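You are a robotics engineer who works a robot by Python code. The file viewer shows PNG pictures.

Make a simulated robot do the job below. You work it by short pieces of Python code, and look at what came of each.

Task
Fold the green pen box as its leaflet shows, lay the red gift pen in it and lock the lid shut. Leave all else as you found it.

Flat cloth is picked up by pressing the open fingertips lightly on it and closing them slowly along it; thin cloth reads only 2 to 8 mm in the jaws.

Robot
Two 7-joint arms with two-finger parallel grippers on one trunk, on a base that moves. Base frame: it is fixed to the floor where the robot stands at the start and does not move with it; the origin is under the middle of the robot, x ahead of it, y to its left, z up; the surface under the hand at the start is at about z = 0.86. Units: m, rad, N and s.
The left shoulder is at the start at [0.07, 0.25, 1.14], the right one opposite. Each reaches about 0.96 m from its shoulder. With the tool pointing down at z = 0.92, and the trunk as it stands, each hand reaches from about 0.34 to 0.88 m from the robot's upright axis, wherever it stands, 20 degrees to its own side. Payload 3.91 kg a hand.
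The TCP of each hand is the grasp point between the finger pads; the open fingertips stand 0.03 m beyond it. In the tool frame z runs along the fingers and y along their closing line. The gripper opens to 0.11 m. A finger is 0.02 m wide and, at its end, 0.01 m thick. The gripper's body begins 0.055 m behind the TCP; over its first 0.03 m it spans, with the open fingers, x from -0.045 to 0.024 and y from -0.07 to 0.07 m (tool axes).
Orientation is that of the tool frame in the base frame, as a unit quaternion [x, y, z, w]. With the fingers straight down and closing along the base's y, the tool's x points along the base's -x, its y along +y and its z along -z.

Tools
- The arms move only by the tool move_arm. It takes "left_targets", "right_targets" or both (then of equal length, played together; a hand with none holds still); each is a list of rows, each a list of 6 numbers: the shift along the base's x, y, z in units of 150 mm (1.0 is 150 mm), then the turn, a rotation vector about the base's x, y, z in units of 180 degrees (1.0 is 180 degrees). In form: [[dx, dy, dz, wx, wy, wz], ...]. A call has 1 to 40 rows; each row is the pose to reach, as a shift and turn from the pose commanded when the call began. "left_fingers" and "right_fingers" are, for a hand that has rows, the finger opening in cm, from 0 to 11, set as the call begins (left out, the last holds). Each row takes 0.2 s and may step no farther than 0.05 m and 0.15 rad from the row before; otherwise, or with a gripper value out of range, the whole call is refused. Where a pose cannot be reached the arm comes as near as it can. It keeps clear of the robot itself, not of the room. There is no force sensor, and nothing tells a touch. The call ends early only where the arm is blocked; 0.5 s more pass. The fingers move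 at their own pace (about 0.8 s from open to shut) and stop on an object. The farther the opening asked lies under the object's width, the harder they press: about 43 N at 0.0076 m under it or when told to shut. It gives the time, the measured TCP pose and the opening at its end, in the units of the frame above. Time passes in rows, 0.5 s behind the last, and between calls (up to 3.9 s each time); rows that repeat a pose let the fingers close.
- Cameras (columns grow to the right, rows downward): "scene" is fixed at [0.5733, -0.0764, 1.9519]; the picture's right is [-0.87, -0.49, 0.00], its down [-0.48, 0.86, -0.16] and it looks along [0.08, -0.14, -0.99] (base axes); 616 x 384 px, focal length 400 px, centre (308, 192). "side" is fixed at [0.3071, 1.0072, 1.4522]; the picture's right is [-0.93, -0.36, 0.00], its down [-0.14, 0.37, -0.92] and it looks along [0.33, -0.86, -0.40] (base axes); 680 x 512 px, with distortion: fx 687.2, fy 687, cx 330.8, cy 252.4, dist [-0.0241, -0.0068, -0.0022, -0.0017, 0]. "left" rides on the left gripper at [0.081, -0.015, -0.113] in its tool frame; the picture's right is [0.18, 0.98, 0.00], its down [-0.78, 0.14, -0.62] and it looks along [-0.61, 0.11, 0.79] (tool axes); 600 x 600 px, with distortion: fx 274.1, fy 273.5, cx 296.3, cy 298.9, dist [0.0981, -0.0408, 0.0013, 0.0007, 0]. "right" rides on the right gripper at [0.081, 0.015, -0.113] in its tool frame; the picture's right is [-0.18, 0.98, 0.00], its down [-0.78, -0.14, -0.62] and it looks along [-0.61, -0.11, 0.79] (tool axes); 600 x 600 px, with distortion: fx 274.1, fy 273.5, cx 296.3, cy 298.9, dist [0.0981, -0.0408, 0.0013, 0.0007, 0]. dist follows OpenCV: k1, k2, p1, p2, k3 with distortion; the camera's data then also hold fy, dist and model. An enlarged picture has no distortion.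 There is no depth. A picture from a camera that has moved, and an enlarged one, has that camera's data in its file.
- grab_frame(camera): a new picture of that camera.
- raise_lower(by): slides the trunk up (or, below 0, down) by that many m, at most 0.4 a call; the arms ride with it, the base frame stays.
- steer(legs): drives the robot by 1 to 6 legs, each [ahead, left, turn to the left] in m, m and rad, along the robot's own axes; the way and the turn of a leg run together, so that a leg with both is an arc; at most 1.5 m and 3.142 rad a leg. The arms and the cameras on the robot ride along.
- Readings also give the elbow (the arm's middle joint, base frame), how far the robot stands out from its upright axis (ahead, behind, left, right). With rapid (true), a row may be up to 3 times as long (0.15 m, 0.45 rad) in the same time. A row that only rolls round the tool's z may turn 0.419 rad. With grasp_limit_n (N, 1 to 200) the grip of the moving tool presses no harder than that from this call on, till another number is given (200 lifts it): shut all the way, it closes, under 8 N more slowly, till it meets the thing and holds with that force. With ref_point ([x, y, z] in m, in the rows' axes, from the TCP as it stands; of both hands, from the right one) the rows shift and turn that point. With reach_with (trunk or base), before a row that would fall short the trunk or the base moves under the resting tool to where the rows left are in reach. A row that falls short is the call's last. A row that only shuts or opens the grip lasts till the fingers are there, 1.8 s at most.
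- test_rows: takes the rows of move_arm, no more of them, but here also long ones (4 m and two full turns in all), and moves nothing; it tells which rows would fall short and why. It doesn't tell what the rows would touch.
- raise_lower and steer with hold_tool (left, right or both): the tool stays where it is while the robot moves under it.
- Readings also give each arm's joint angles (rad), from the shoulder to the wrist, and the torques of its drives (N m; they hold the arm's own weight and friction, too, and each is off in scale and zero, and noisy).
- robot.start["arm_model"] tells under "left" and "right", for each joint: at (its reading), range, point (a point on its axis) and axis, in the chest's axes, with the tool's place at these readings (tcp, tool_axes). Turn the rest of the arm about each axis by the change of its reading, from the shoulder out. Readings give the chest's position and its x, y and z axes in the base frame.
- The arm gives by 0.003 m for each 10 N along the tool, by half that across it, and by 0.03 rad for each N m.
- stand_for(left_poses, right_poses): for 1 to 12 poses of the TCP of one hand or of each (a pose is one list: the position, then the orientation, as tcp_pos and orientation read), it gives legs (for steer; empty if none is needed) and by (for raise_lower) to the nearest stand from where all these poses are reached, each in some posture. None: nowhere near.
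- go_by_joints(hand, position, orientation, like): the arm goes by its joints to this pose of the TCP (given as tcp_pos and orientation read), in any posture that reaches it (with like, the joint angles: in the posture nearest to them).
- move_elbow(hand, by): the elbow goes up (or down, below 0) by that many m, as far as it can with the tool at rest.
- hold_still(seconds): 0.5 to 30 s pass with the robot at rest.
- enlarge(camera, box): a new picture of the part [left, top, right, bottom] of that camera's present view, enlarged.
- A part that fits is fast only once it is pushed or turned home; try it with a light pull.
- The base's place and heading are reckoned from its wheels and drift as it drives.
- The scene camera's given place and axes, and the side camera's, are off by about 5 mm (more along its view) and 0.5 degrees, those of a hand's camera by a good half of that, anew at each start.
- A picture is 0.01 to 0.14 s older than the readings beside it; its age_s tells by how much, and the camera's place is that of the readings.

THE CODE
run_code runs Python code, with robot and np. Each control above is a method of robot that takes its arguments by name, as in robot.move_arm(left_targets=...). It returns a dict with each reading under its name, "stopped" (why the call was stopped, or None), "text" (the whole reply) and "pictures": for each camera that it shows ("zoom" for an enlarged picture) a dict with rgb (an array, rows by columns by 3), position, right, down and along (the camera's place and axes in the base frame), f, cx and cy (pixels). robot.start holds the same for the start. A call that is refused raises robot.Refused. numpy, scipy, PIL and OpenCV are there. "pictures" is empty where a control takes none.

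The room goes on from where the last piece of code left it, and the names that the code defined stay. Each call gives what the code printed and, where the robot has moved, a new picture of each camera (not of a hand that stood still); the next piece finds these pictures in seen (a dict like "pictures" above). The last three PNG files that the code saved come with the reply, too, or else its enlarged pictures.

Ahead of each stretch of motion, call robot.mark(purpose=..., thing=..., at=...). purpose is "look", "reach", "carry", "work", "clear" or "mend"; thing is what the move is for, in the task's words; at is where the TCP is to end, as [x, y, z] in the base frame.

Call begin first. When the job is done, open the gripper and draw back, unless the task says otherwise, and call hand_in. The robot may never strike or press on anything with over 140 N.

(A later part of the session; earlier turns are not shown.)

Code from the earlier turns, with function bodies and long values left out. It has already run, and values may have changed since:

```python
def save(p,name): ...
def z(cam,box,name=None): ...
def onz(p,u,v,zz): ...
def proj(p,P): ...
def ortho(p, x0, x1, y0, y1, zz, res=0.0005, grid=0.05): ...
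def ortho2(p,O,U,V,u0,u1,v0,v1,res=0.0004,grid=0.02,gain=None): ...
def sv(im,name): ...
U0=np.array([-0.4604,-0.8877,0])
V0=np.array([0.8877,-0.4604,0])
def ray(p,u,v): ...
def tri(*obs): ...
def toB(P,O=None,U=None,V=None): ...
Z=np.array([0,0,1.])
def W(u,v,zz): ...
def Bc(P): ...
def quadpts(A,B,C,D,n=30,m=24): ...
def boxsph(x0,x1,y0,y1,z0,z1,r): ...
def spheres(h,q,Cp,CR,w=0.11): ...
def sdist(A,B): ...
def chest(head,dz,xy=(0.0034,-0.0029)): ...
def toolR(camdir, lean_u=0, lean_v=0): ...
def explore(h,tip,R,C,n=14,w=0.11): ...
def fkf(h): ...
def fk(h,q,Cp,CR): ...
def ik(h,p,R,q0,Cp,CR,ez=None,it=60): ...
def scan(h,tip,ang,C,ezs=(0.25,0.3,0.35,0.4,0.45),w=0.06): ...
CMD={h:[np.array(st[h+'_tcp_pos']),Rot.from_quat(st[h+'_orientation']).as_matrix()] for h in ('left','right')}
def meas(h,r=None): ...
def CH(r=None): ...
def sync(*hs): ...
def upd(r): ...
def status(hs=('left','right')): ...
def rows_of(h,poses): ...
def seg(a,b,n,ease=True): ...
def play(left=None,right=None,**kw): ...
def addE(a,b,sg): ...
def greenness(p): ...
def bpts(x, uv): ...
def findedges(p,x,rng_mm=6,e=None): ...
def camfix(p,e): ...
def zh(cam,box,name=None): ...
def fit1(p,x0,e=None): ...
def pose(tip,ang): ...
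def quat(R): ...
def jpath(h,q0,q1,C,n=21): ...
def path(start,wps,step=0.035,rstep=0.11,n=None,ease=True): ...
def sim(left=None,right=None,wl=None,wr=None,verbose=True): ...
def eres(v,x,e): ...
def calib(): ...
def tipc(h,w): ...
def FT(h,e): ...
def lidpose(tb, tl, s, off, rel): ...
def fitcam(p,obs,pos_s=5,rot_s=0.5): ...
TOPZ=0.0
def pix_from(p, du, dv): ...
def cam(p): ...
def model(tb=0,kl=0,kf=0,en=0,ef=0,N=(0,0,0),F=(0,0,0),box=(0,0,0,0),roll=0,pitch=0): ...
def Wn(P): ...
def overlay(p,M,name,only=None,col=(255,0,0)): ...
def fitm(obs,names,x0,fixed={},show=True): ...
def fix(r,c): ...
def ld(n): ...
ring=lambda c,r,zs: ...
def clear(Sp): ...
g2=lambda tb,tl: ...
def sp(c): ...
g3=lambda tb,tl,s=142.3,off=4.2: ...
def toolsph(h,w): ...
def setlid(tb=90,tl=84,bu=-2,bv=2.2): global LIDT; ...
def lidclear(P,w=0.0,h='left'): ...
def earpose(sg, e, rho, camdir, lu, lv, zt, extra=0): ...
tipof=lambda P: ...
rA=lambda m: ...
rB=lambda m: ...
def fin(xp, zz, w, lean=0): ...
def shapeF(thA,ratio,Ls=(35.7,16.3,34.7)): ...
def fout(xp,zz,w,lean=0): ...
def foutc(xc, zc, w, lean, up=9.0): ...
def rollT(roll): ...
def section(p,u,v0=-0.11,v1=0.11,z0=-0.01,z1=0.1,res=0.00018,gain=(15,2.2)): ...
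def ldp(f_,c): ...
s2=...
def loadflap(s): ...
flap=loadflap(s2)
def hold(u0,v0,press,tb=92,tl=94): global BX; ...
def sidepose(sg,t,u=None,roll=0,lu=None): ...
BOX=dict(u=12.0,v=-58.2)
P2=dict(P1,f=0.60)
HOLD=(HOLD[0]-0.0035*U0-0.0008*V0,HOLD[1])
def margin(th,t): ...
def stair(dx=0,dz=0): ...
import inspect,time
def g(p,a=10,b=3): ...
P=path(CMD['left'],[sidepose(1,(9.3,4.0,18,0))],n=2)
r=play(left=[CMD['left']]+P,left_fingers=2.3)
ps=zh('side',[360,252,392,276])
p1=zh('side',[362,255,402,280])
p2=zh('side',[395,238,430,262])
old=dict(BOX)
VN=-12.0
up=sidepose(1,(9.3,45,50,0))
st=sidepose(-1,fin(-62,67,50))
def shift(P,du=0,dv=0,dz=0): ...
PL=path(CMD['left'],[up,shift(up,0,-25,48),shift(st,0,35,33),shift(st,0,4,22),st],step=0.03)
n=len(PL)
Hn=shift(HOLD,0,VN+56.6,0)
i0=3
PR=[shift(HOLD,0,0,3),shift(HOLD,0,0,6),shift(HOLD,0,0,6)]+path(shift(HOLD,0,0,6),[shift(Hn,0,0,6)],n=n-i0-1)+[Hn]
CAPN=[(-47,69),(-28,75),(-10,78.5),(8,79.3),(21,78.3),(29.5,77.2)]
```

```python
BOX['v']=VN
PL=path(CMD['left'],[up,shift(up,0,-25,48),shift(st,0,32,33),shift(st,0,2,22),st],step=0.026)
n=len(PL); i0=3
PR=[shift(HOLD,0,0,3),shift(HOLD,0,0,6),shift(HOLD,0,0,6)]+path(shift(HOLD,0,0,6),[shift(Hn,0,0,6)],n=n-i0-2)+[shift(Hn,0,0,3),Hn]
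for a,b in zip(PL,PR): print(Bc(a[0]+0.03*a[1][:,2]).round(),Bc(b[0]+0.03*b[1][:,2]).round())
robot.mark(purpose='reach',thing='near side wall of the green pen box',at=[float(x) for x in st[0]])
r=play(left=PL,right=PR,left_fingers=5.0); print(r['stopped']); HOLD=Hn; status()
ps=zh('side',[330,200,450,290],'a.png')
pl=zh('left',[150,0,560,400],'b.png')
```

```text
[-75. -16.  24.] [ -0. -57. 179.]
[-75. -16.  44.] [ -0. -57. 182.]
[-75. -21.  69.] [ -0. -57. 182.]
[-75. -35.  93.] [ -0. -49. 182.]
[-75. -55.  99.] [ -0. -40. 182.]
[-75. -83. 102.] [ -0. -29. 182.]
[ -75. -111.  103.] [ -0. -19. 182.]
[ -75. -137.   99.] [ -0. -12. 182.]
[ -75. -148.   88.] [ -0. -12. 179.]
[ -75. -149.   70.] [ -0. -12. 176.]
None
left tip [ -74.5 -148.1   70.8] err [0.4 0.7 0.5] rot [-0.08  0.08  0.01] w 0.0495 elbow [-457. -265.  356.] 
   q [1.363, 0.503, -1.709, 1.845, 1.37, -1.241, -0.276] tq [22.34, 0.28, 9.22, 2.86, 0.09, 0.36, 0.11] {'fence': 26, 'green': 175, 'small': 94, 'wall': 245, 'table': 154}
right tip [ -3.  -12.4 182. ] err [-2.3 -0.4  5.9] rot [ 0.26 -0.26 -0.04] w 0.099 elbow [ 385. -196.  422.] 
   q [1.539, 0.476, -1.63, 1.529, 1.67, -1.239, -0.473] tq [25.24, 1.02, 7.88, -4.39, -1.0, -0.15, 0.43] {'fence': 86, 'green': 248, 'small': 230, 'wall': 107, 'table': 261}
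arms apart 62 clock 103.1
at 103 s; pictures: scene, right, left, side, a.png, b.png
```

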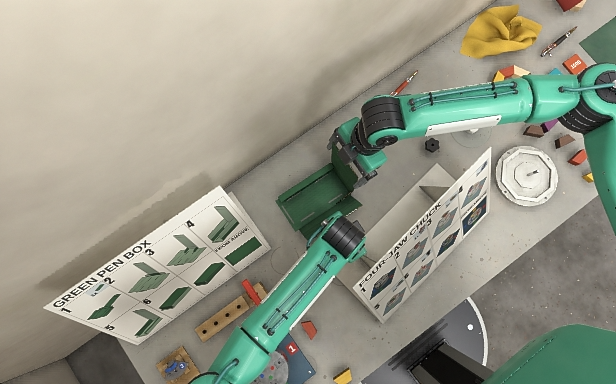

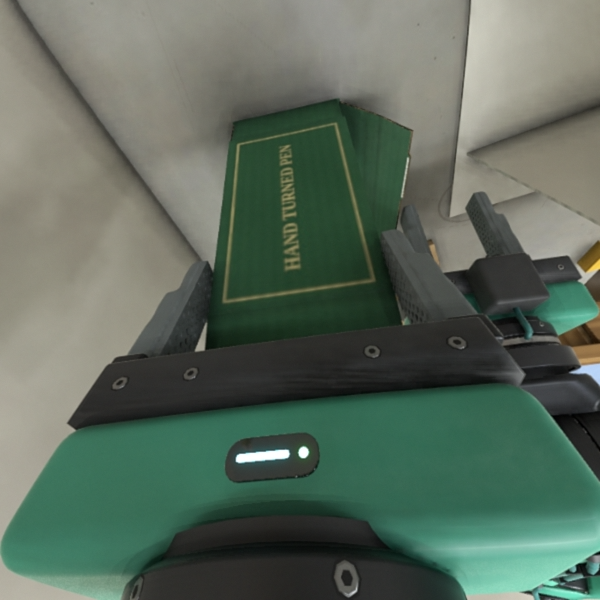

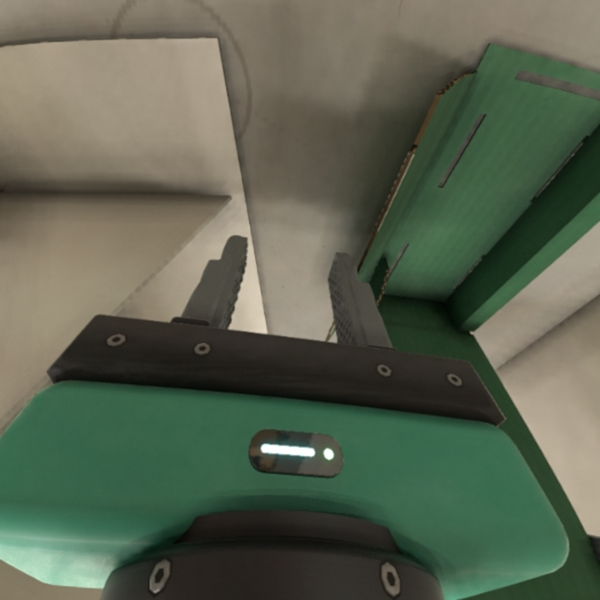

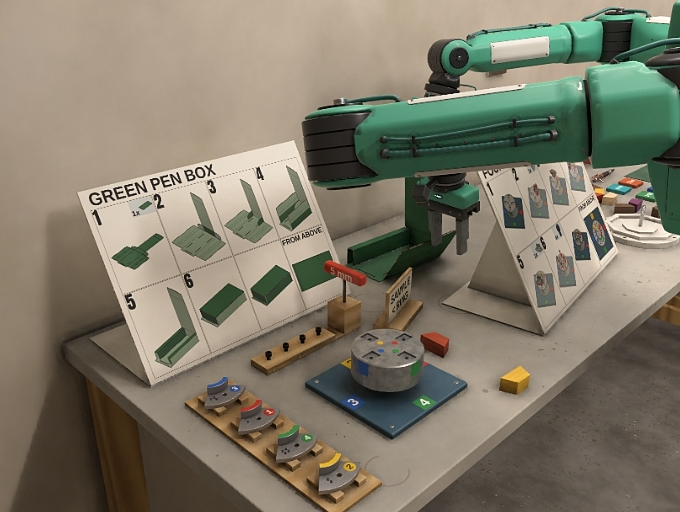

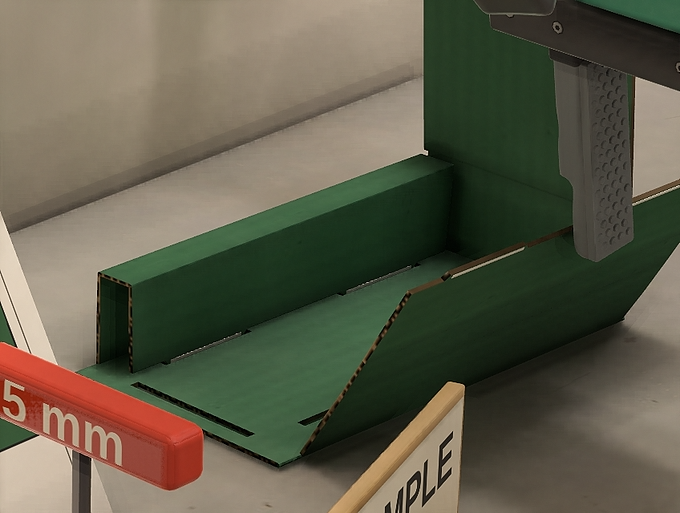

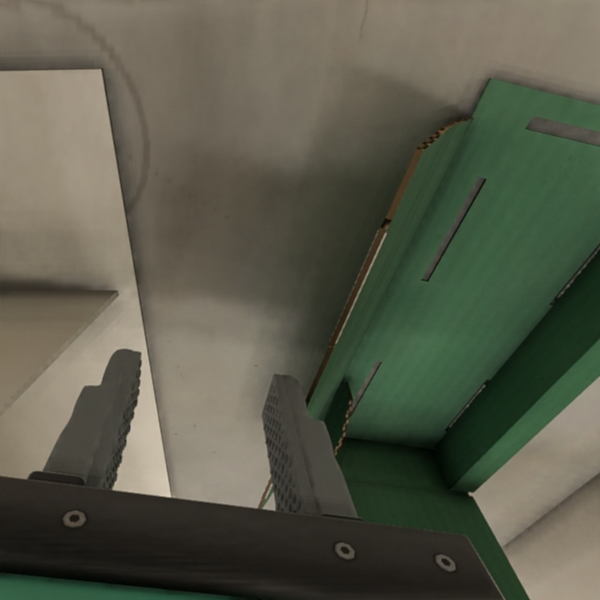

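```python
obs=[(ps,'floor',2,(279,464)),(ps,'floor',1,(76,371)),(ps,'floor',3,(625,319)),(ps,'inN',1,(411,292)),(ps,'slotF',0,(131,385)),(ps,'slotF',2,(254,433)),
     (pl,'floor',2,(492,78)),(pl,'slotF',3,(531,118)),(pl,'slot0-1',0,(486,178)),(pl,'slot0-1',1,(427,281)),(pl,'inN',1,(417,150))]
M,fit=fitm(obs,['bu','bv','byaw','bz','N0'],[12,-12,0,0,61],fixed=dict(tb=90,en=88,ef=88,F0=90,F1=90,F2=90))
for o in (obs[:6],obs[6:]): fitm(o,['bu','bv','byaw','N0'],[12,-12,0,61],fixed=dict(bz=0,tb=90))
sv(section(ps,BOX['u']-173,-0.12,0.06,-0.01,0.09,res=0.0002),'c.png')
```

```text
{'bu': np.float64(10.9), 'bv': np.float64(-10.9), 'byaw': np.float64(0.4), 'bz': np.float64(-1.5), 'N0': np.float64(59.0)} res [[1.5, 0.4], [1.8, 1.0], [0.3, -1.0], [1.2, 1.2], [1.7, 0.7], [2.2, 1.0], [0.4, 1.1], [1.3, -1.1], [1.1, 0.4], [1.6, -0.1], [1.4, -0.5]]
{'bu': np.float64(8.5), 'bv': np.float64(-12.6), 'byaw': np.float64(-0.1), 'N0': np.float64(59.1)} res [[-0.3, -0.1], [0.5, 0.2], [-0.1, -1.2], [-0.8, 0.7], [0.3, -0.0], [0.5, 0.5]]
{'bu': np.float64(11.1), 'bv': np.float64(-13.0), 'byaw': np.float64(0.2), 'N0': np.float64(59.1)} res [[-0.7, 0.8], [0.3, -1.0], [-0.1, 0.6], [0.3, 0.4], [0.2, -0.7]]
at 103 s; pictures: c.png
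```

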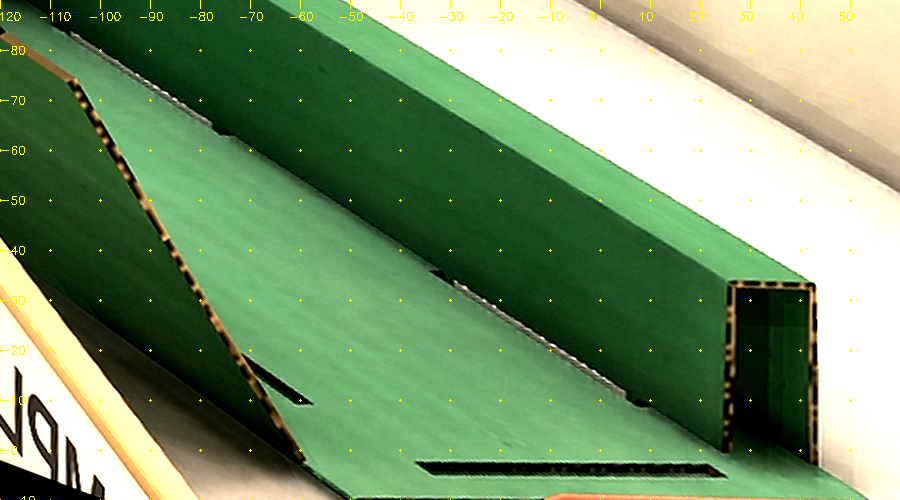

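```python
BOX.update(u=11.5,v=-12.2)
WPS=[sidepose(-1,fin(x,zz,50)) for x,zz in CAPN[:5]]
P=path(CMD['left'],WPS,step=0.012)
robot.mark(purpose='work',thing='near side wall of the green pen box',at=[float(x) for x in WPS[-1][0]])
sim(left=P)
r=play(left=P); print(r['stopped']); status()
ps=zh('side',[330,200,450,290],'a.png')
pl=zh('left',[150,0,500,345],'b.png')
sv(section(ps,BOX['u']-173,-0.10,0.03,-0.01,0.10,res=0.00018),'c.png')
```

```text
9 rows {('l', 'fence'): (35, 0), ('l', 'green'): (112, 8), ('l', 'small'): (93, 0), ('l', 'wall'): (160, 8), ('l', 'table'): (152, 0), 'arms': (33, 5)} {'left': (array([ 1.38,  0.42, -1.67,  1.57,  1.47, -1.26, -0.49]), array([-426., -248.,  365.])), 'right': (array([ 1.54,  0.48, -1.63,  1.53,  1.67, -1.24, -0.47]), array([ 382., -194.,  425.]))}
None
left tip [-76.1 -65.   82.1] err [-0.6  0.9  0.5] rot [-0.02 -0.02  0.01] w 0.0497 elbow [-427. -250.  364.] 
   q [1.384, 0.424, -1.663, 1.578, 1.47, -1.262, -0.482] tq [24.23, -0.15, 8.77, 2.08, -0.07, 0.36, 0.23] {'fence': 91, 'green': 114, 'small': 123, 'wall': 163, 'table': 165}
right tip [ -2.7 -12.  181.9] err [-2.1 -0.1  5.8] rot [ 0.07 -0.35 -0.22] w 0.099 elbow [ 385. -196.  422.] 
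   q [1.538, 0.476, -1.632, 1.532, 1.665, -1.236, -0.468] tq [24.66, 1.42, 8.17, -3.72, -0.66, -0.01, 0.34] {'fence': 85, 'green': 248, 'small': 229, 'wall': 108, 'table': 260}
arms apart 33 clock 105.8
at 106 s; pictures: scene, left, side, a.png, b.png, c.png
```

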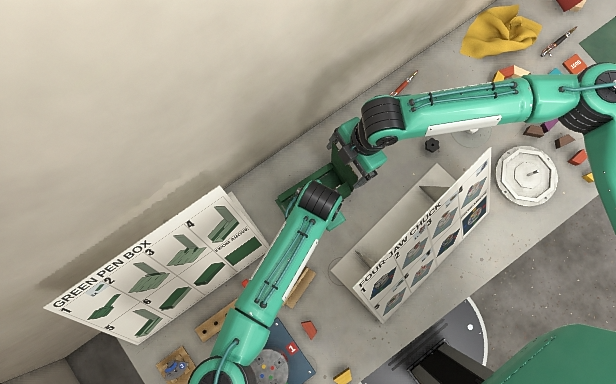

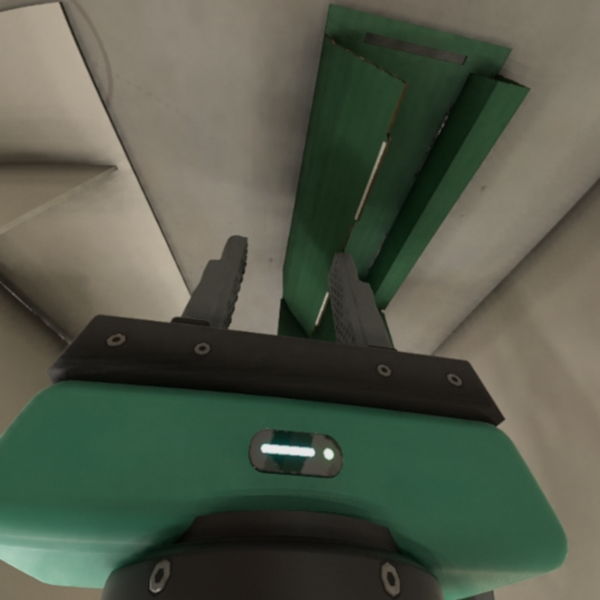

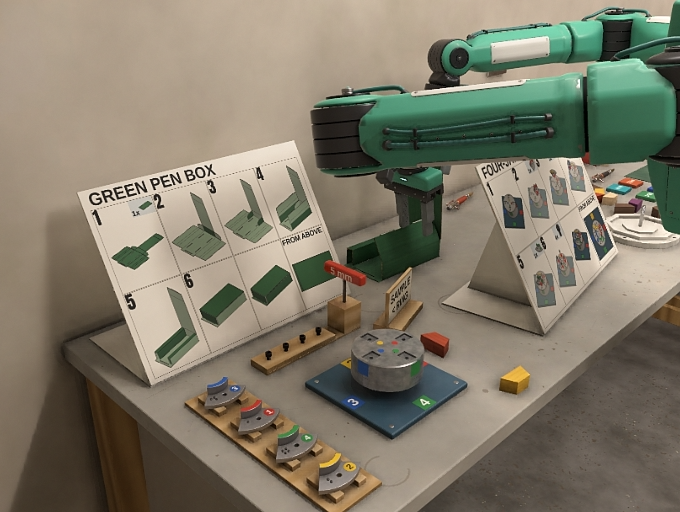

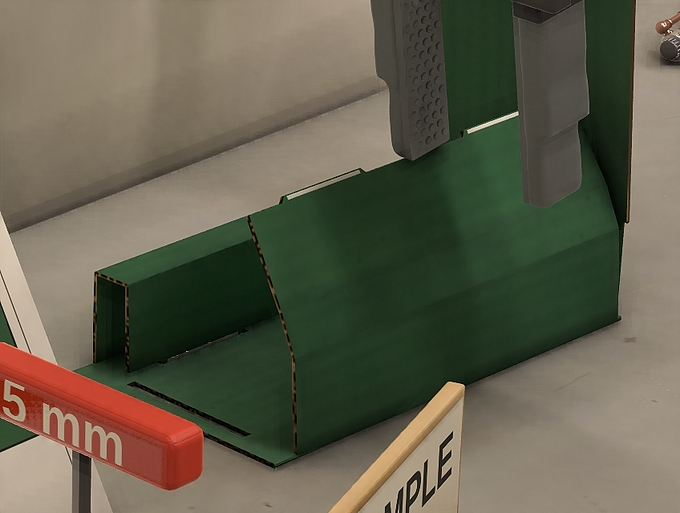

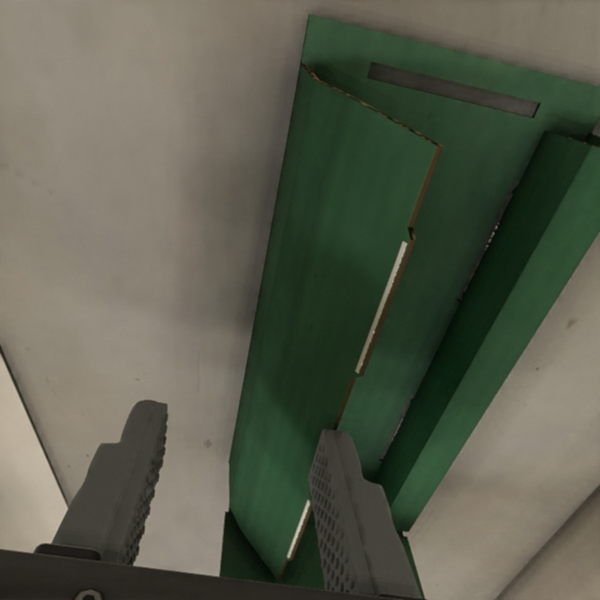

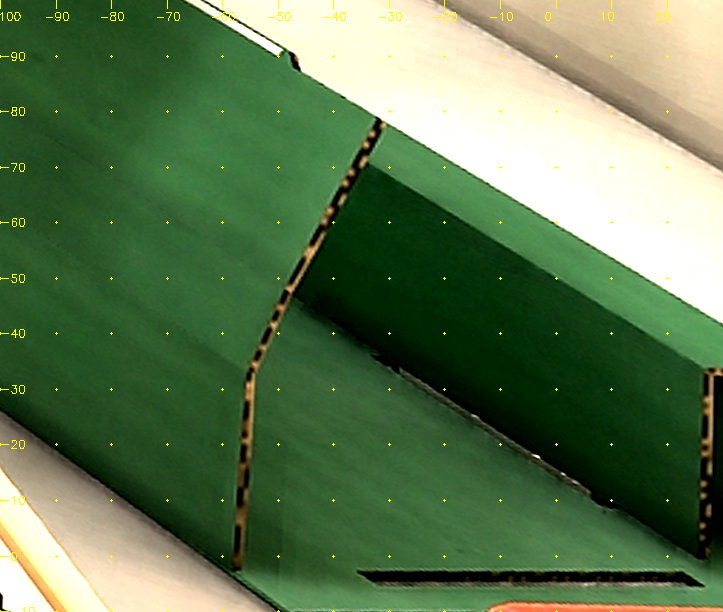

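```python
WPS=[sidepose(-1,fin(x,zz,50)) for x,zz in [(29,76.6),(27.5,74.3),(25,70.8),(21.5,63.5)]]
P=path(CMD['left'],WPS,step=0.004)
r=play(left=P); print(r['stopped'],len(P)); status()
ps=zh('side',[330,200,450,290],'a.png')
pl=zh('left',[150,0,500,345],'b.png')
sv(section(ps,BOX['u']-173,-0.10,0.03,-0.01,0.10,res=0.00018),'c.png')
```

```text
None 7
left tip [-74.5 -65.1  66.2] err [ 1.   0.5 -0.6] rot [-0.08  0.08  0.01] w 0.0497 elbow [-426. -250.  357.] 
   q [1.361, 0.419, -1.67, 1.564, 1.452, -1.246, -0.489] tq [24.55, 0.26, 9.27, 2.58, 0.09, 0.29, 0.2] {'fence': 88, 'green': 108, 'small': 114, 'wall': 163, 'table': 149}
right tip [ -2.7 -11.7 181.8] err [-2.1  0.1  5.7] rot [ 0.06 -0.37 -0.07] w 0.099 elbow [ 385. -196.  422.] 
   q [1.538, 0.476, -1.632, 1.532, 1.665, -1.236, -0.471] tq [24.88, 1.12, 8.28, -3.59, -0.58, -0.15, 0.41] {'fence': 85, 'green': 247, 'small': 229, 'wall': 108, 'table': 260}
arms apart 35 clock 107.6
at 108 s; pictures: scene, left, side, a.png, b.png, c.png
```

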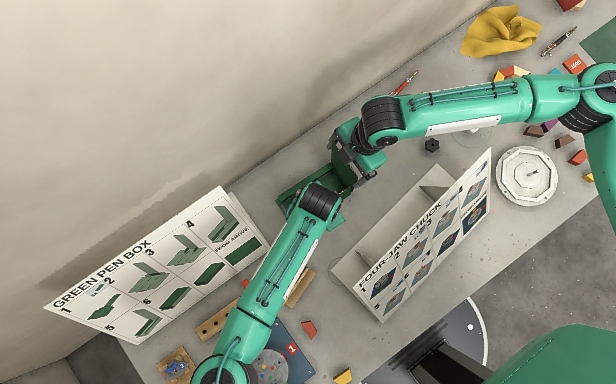

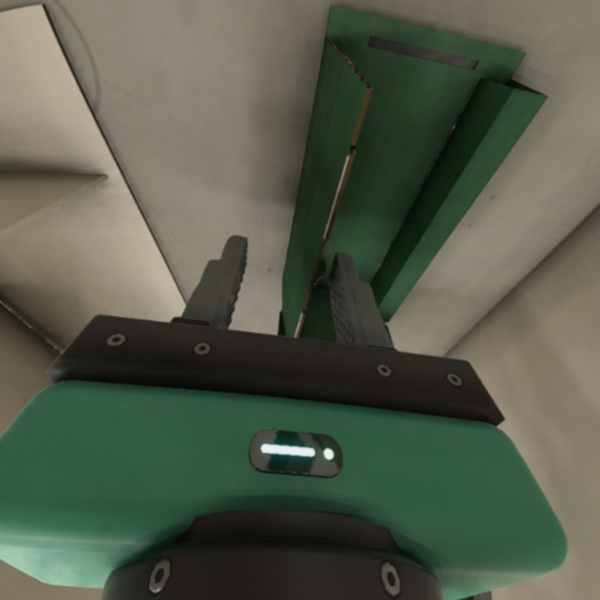

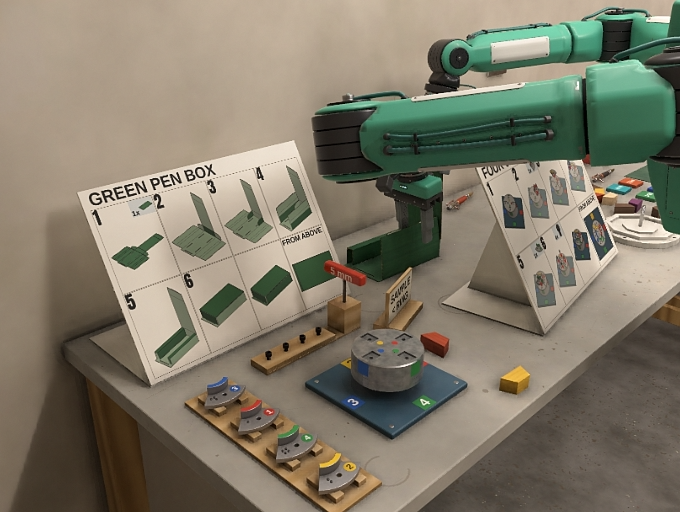

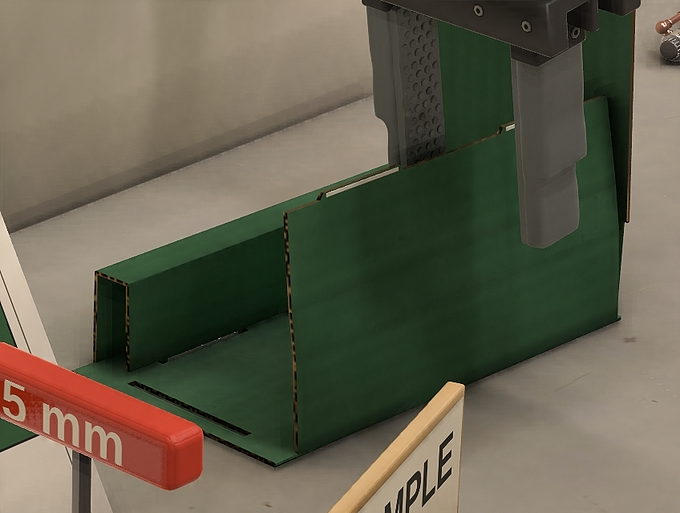

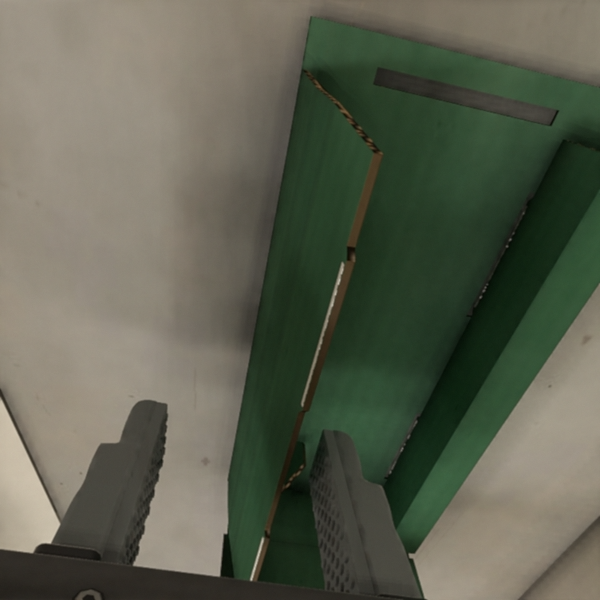

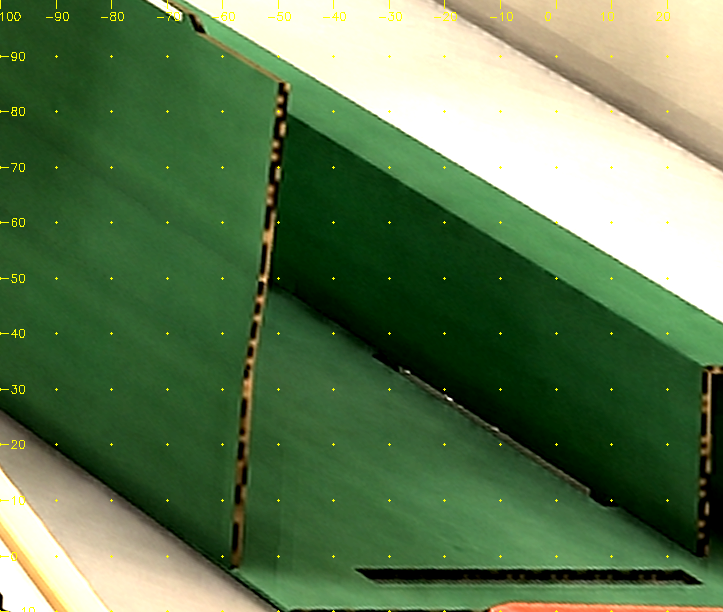

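```python
pr=zh('right',[300,80,460,260]); sv(g(pr,10,2.0),'a.png')
p2=zh('side',[415,205,455,265]); sv(g(p2,10,3.0),'b.png')
p3=zh('left',[260,230,380,350]); sv(g(p3,5,3.0),'c.png')
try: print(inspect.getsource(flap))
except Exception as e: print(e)
print(P2)
```

```text
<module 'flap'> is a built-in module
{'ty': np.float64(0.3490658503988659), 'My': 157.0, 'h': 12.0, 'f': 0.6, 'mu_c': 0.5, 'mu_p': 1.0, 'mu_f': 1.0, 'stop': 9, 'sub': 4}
at 108 s; pictures: a.png, b.png, c.png
```

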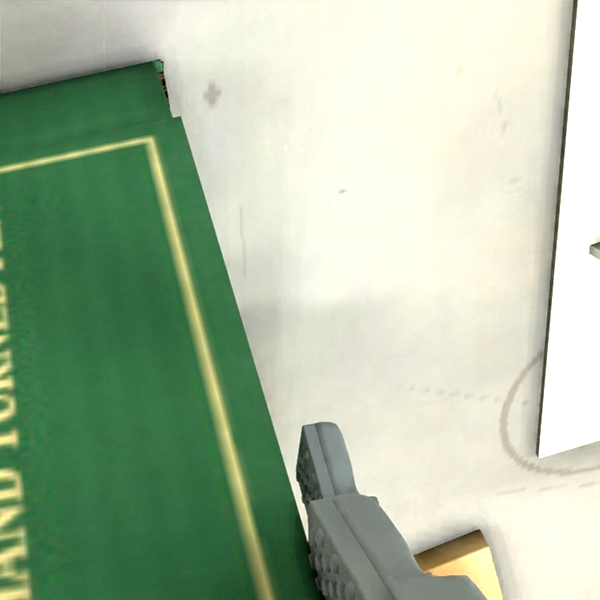

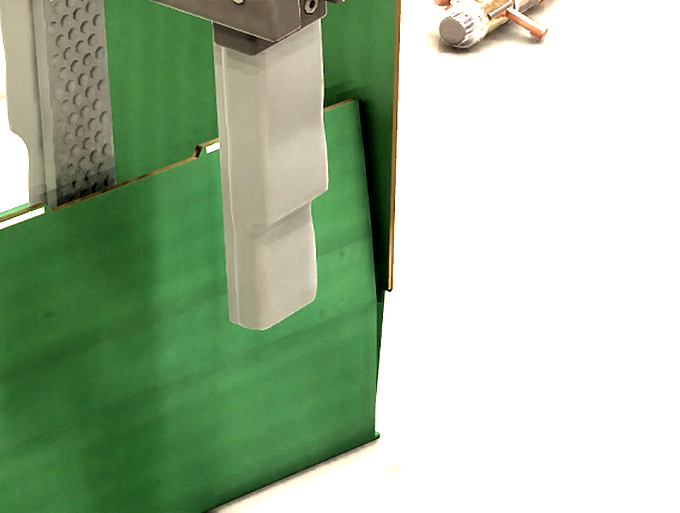

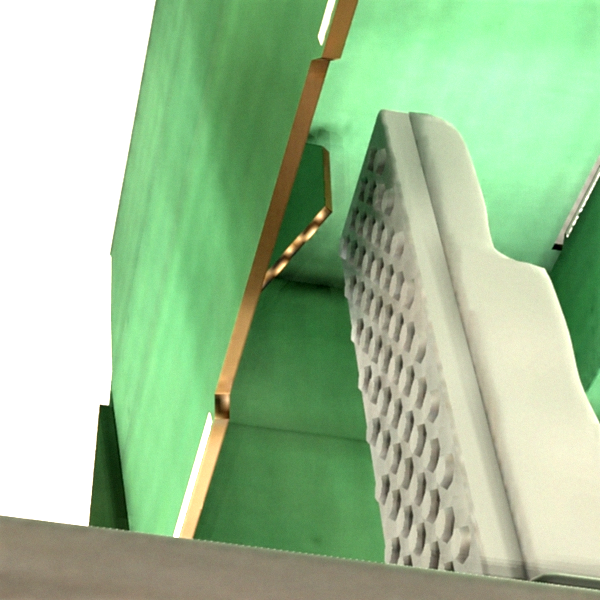

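```python
pr=zh('right',[325,88,375,138]); sv(g(pr,5,3.0),'a.png')
p2=zh('side',[425,232,455,262]); sv(g(p2,5,4.0),'b.png')
print([k for k in dir(flap) if not k.startswith('__')])
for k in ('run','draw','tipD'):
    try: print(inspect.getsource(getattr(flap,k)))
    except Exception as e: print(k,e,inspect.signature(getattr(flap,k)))
```

```text
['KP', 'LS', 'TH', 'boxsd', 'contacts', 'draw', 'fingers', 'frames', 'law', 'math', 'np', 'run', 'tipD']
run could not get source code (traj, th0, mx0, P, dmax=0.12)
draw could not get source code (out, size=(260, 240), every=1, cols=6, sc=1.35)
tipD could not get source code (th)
at 108 s; pictures: a.png, b.png
```

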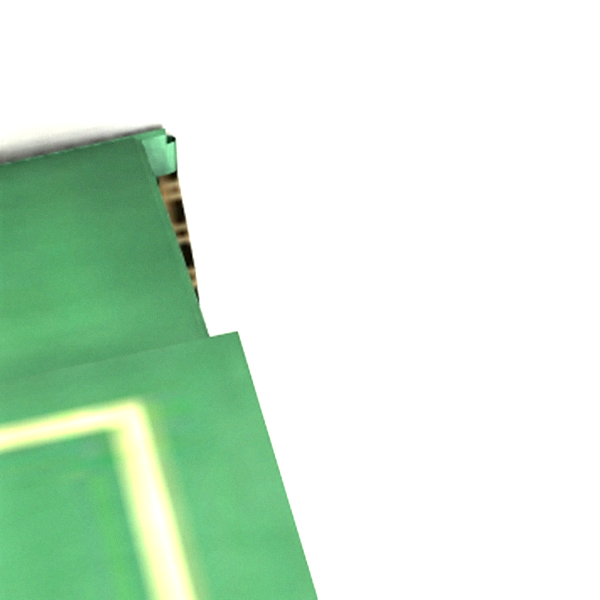

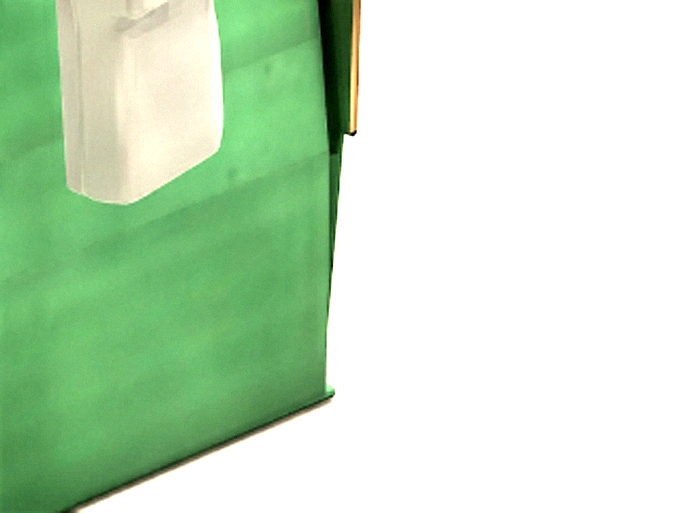

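```python
import types
s3=s2.replace("                rec=[]; ff=np.zeros((3,2))","""                if lat and th[0]<P['stop']:
                    e=P['stop']-th[0]
                    if 20000*e>lat: lat=0
                    else: tau[0]+=20000*e; K[0,0]+=20000
                rec=[]; ff=np.zeros((3,2))""").replace("mem={}; out=[]","mem={}; out=[]; lat=P.get('latch',0)").replace("px,pz=2.7,P.get","px,pz=P.get('earx',2.7),P.get").replace("tau[0]-=3000*(th[0]-P['stop']); K[0,0]+=3000","tau[0]-=20000*(th[0]-P['stop']); K[0,0]+=20000")
flap2=types.ModuleType('flap2'); exec(s3,flap2.__dict__)
def trial(tr,name=None,mus=(0.6,1.0,1.4),lats=(1e9,0),pr=True,th0=(93.7,3,0),mx0=(125,30,8),**kw):
    res={}
    for lat in lats:
        for mu in mus:
            P=dict(P2,mu_p=mu,mu_f=mu,stop=np.radians(93.7),latch=lat,earx=4.0,earz=33.5); P.update(kw)
            out,mx=flap2.run(tr,np.radians(th0),np.radians(mx0),P,dmax=0.15)
            res[lat,mu]=out
            if pr: print('lat',lat,'mu',mu,' | '.join('%d %d %d f%d'%(*np.degrees(o[0]),np.linalg.norm(o[2][0])) for o in out))
    return res
trN=[fin(x,zz,50) for x,zz in [(-10,77),(2,77),(14,74.5),(25,68),(34,59),(40,48),(42,37),(41,28),(37,20),(31,14),(25,12)]]+[(7.5,11,30,0),(7.6,11,22,0),(7.7,10,18.2,0)]
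t0=time.time(); res=trial(trN); print(time.time()-t0)
sv(np.vstack([flap2.draw(res[1e9,1.0],cols=7,size=(230,190),sc=1.2),flap2.draw(res[0,1.0],cols=7,size=(230,190),sc=1.2)]),'a.png')
```

```text
lat 1000000000.0 mu 0.6 93 4 0 f0 | 93 9 1 f0 | 93 20 7 f2 | 94 32 12 f3 | 94 47 13 f3 | 94 62 13 f3 | 94 76 12 f4 | 93 90 13 f4 | 93 103 13 f5 | 93 115 15 f7 | 93 139 -16 f43 | 93 149 -30 f52 | 94 160 -42 f58 | 94 158 -40 f0
lat 1000000000.0 mu 1.0 93 4 0 f0 | 93 9 1 f0 | 94 20 7 f2 | 94 32 12 f4 | 94 47 12 f4 | 94 62 13 f4 | 94 77 11 f5 | 93 90 12 f4 | 93 102 14 f7 | 93 114 16 f9 | 93 139 -16 f47 | 93 151 -32 f53 | 94 162 -45 f56 | 94 168 -52 f66
lat 1000000000.0 mu 1.4 93 4 0 f0 | 93 9 1 f0 | 94 20 7 f3 | 94 33 12 f5 | 94 48 12 f5 | 94 62 13 f5 | 94 77 11 f6 | 94 90 12 f4 | 92 102 15 f10 | 93 113 18 f13 | 91 135 -8 f74 | 93 152 -33 f55 | 93 164 -47 f57 | 94 170 -54 f64
lat 0 mu 0.6 92 3 0 f0 | 91 12 3 f1 | 93 20 7 f2 | 94 32 12 f3 | 94 47 13 f3 | 94 62 13 f3 | 94 76 12 f4 | 93 90 13 f4 | 91 103 15 f6 | 92 114 18 f8 | 91 134 -6 f50 | 92 147 -26 f56 | 93 159 -41 f60 | 93 156 -37 f0
lat 0 mu 1.0 92 3 0 f0 | 91 12 3 f1 | 94 20 7 f2 | 94 32 12 f4 | 94 47 12 f4 | 94 62 13 f4 | 94 77 11 f5 | 93 90 12 f4 | 91 103 15 f6 | 91 106 31 f9 | 86 107 43 f42 | 85 100 45 f0 | 85 92 62 f8 | 88 86 73 f8
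lat 0 mu 1.4 92 3 0 f0 | 91 12 3 f1 | 94 20 7 f3 | 94 33 12 f5 | 94 48 12 f5 | 94 62 13 f5 | 94 77 11 f6 | 94 90 12 f4 | 92 103 15 f6 | 90 104 36 f8 | 86 104 48 f32 | 83 106 51 f53 | 85 94 59 f9 | 88 87 71 f8
9.98127794265747
at 108 s; pictures: a.png
```

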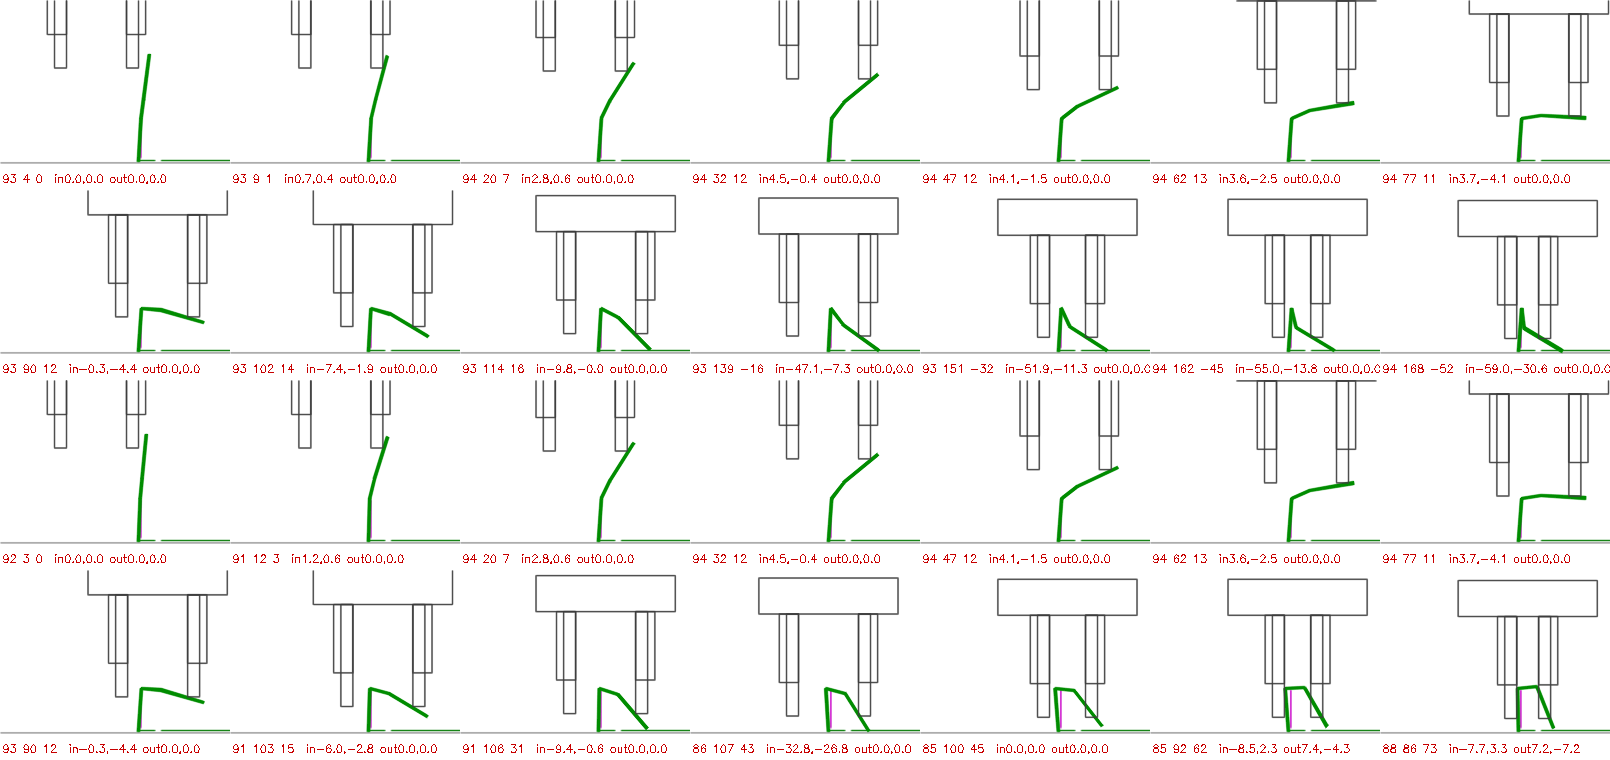

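```python
pl=zh('left',[150,0,500,345])
obs=[(pl,'floor',2,(311,17)),(pl,'slotF',3,(378,68)),(pl,'slotF',0,(558,110)),(pl,'inN',1,(379,153)),(pl,'outN',0,(306,72))]
M,fit=fitm(obs,['bu','bv','byaw','N0'],[11,-12,0,94],fixed=dict(tb=90,en=90,ef=90,F0=90,F1=90,F2=90,N1=3,bz=0))
p3=zh('left',[260,230,380,350])
p3b=dict(p3); p3b['rgb']=g(p3,5,3.0)
overlay(p3b,M,'a.png',only=['earN','back','outN','topN','inN'])
pc=cam(p3)
for uv,zz in (((330,210),21.3),((327,150),6),((265,285),32)):
    print(uv,Bc(onz(pc,uv,0.86+(zz+TOPZ)/1000))-[fit['bu'],fit['bv'],0])
```

```text
{'bu': np.float64(11.8), 'bv': np.float64(-12.6), 'byaw': np.float64(0.2), 'N0': np.float64(95.6)} res [[0.7, 0.4], [-0.2, -0.3], [0.6, 0.3], [0.0, -0.0], [-1.2, -0.2]]
Traceback (most recent call last):
  File "code114", line 10, in <module>
    print(uv,Bc(onz(pc,uv,0.86+(zz+TOPZ)/1000))-[fit['bu'],fit['bv'],0])
                ~~~^^^^^^^^^^^^^^^^^^^^^^^^^^^
TypeError: onz() missing 1 required positional argument: 'zz'
at 108 s; pictures: a.png
```

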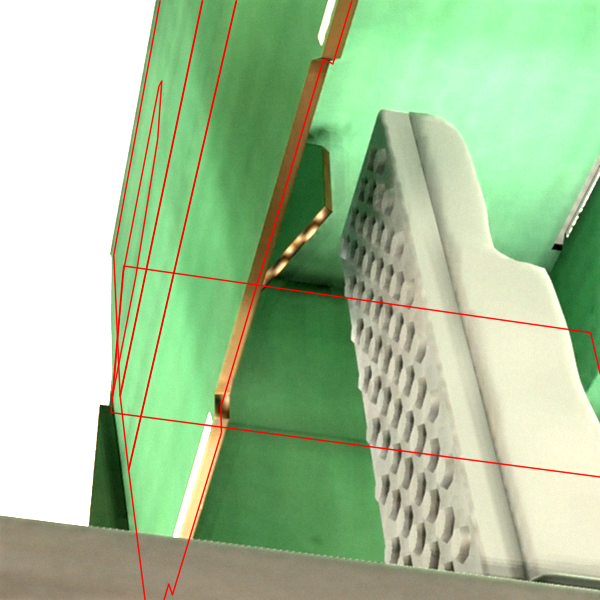

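```python
tr=[fin(x,zz,50) for x,zz in [(3.5,88),(6.5,84.3),(12,82.3),(17,80.5),(17.5,77),(18.5,71),(19,63),(18,54),(19,44),(21,35),(21,27.5),(22,22),(23,16)]]
res=trial(tr,lats=(250,500,1e9),mus=(0.6,1.0),th0=(93.7,4,0))
sv(np.vstack([flap2.draw(res[500,1.0],cols=7,size=(230,190),sc=1.2),flap2.draw(res[1e9,1.0],cols=7,size=(230,190),sc=1.2)]),'a.png')
```

```text
lat 250 mu 0.6 93 5 0 f0 | 91 9 2 f41 | 86 19 8 f5 | 87 22 10 f6 | 80 31 16 f8 | 72 49 16 f7 | 63 67 16 f6 | 53 84 16 f6 | 51 98 16 f5 | 65 103 12 f5 | 68 103 32 f8 | 70 105 40 f8 | 71 104 50 f7
lat 250 mu 1.0 93 5 0 f0 | 90 10 2 f40 | 86 19 8 f5 | 87 22 10 f6 | 81 30 16 f8 | 72 49 16 f7 | 63 67 16 f6 | 53 84 16 f6 | 48 100 17 f6 | 49 100 30 f7 | 56 85 61 f8 | 62 86 68 f7 | 67 94 64 f5
lat 500 mu 0.6 93 5 0 f0 | 92 6 3 f50 | 86 19 8 f5 | 88 22 10 f6 | 81 30 16 f8 | 72 49 16 f7 | 63 67 16 f6 | 53 84 16 f6 | 51 98 16 f5 | 66 103 12 f5 | 68 103 32 f8 | 70 105 40 f8 | 71 104 50 f7
lat 500 mu 1.0 93 5 0 f0 | 92 6 3 f53 | 86 19 8 f5 | 87 22 10 f6 | 81 30 16 f8 | 72 49 16 f7 | 63 67 16 f6 | 53 84 16 f6 | 48 100 17 f6 | 49 100 30 f7 | 56 85 61 f8 | 62 86 68 f7 | 67 94 64 f5
lat 1000000000.0 mu 0.6 93 5 0 f0 | 92 6 3 f50 | 92 4 17 f44 | 92 10 17 f36 | 91 -6 46 f26 | 93 5 37 f0 | 93 13 29 f2 | 93 24 37 f9 | 92 55 34 f17 | 93 84 28 f12 | 93 104 29 f8 | 93 113 20 f24 | 93 127 1 f42
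lat 1000000000.0 mu 1.0 93 5 0 f0 | 92 6 3 f53 | 92 3 18 f45 | 92 10 18 f37 | 91 -7 47 f26 | 91 -19 72 f24 | 92 0 54 f7 | 92 10 67 f37 | 92 24 94 f15 | 92 51 95 f14 | 92 75 87 f12 | 92 83 80 f17 | 92 84 79 f28
at 108 s; pictures: a.png
```

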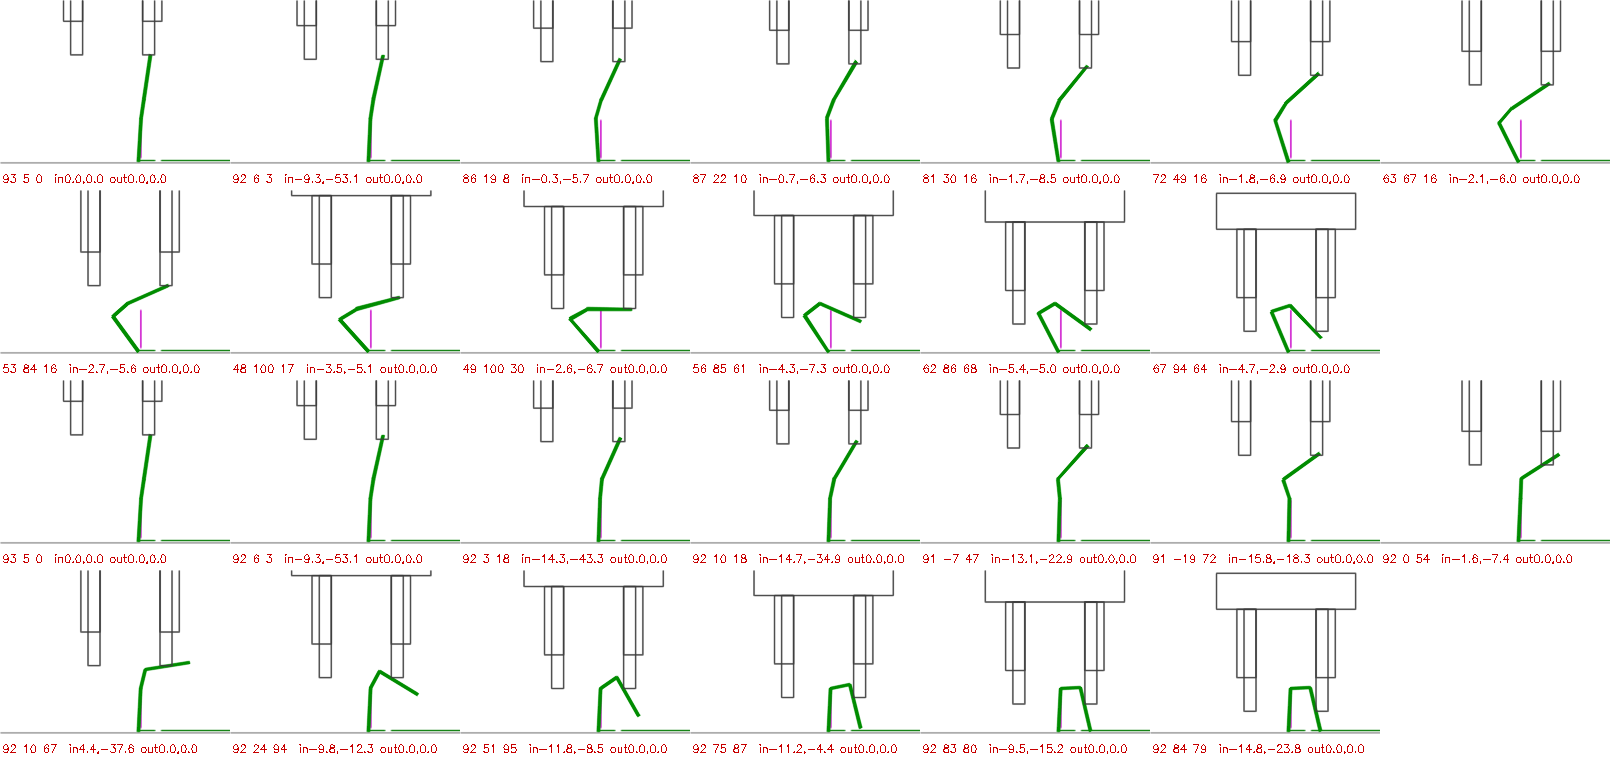

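```python
WPS=[sidepose(-1,fin(x,zz,50)) for x,zz in [(20,86),(12,91),(4,89.5),(3.7,86.5)]]
P=path(CMD['left'],WPS,step=0.010)
P2_=path(WPS[-1],[sidepose(-1,fin(x,zz,50)) for x,zz in [(6.5,84.0),(12,82.0),(17,80.0)]],step=0.005)
for a in P+P2_: print((Bc(a[0]+0.03*a[1][:,2])-[0,BOX['v']-49.8-25,3.26]).round(1))
robot.mark(purpose='mend',thing='near side wall of the green pen box',at=[float(x) for x in P2_[-1][0]])
r=play(left=P+P2_); print(r['stopped']); status(('left',))
ps=zh('side',[330,200,450,290],'a.png')
pl=zh('left',[230,150,420,340],'b.png')
sv(section(ps,BOX['u']-173,-0.10,0.03,-0.01,0.10,res=0.00018),'c.png')
```

```text
[-75.5  21.4  72.1]
[-75.5  20.7  81.4]
[-75.5  17.5  88.9]
[-75.5   7.1  90.6]
[-75.5   3.7  86.5]
[-75.5   6.   84.3]
[-75.5  10.   82.7]
[-75.5  14.1  81.2]
[-75.5  17.   80. ]
None
left tip [-76.3 -69.5  85.8] err [-0.7  0.5  2.5] rot [ 0.14 -0.04  0.17] w 0.0497 elbow [-432. -251.  369.] 
   q [1.401, 0.431, -1.67, 1.604, 1.477, -1.265, -0.461] tq [22.87, -0.99, 8.43, 2.51, 0.35, 0.55, 0.18] {'fence': 90, 'green': 118, 'small': 121, 'wall': 167, 'table': 169}
arms apart 33 clock 109.7
at 110 s; pictures: scene, left, side, a.png, b.png, c.png
```

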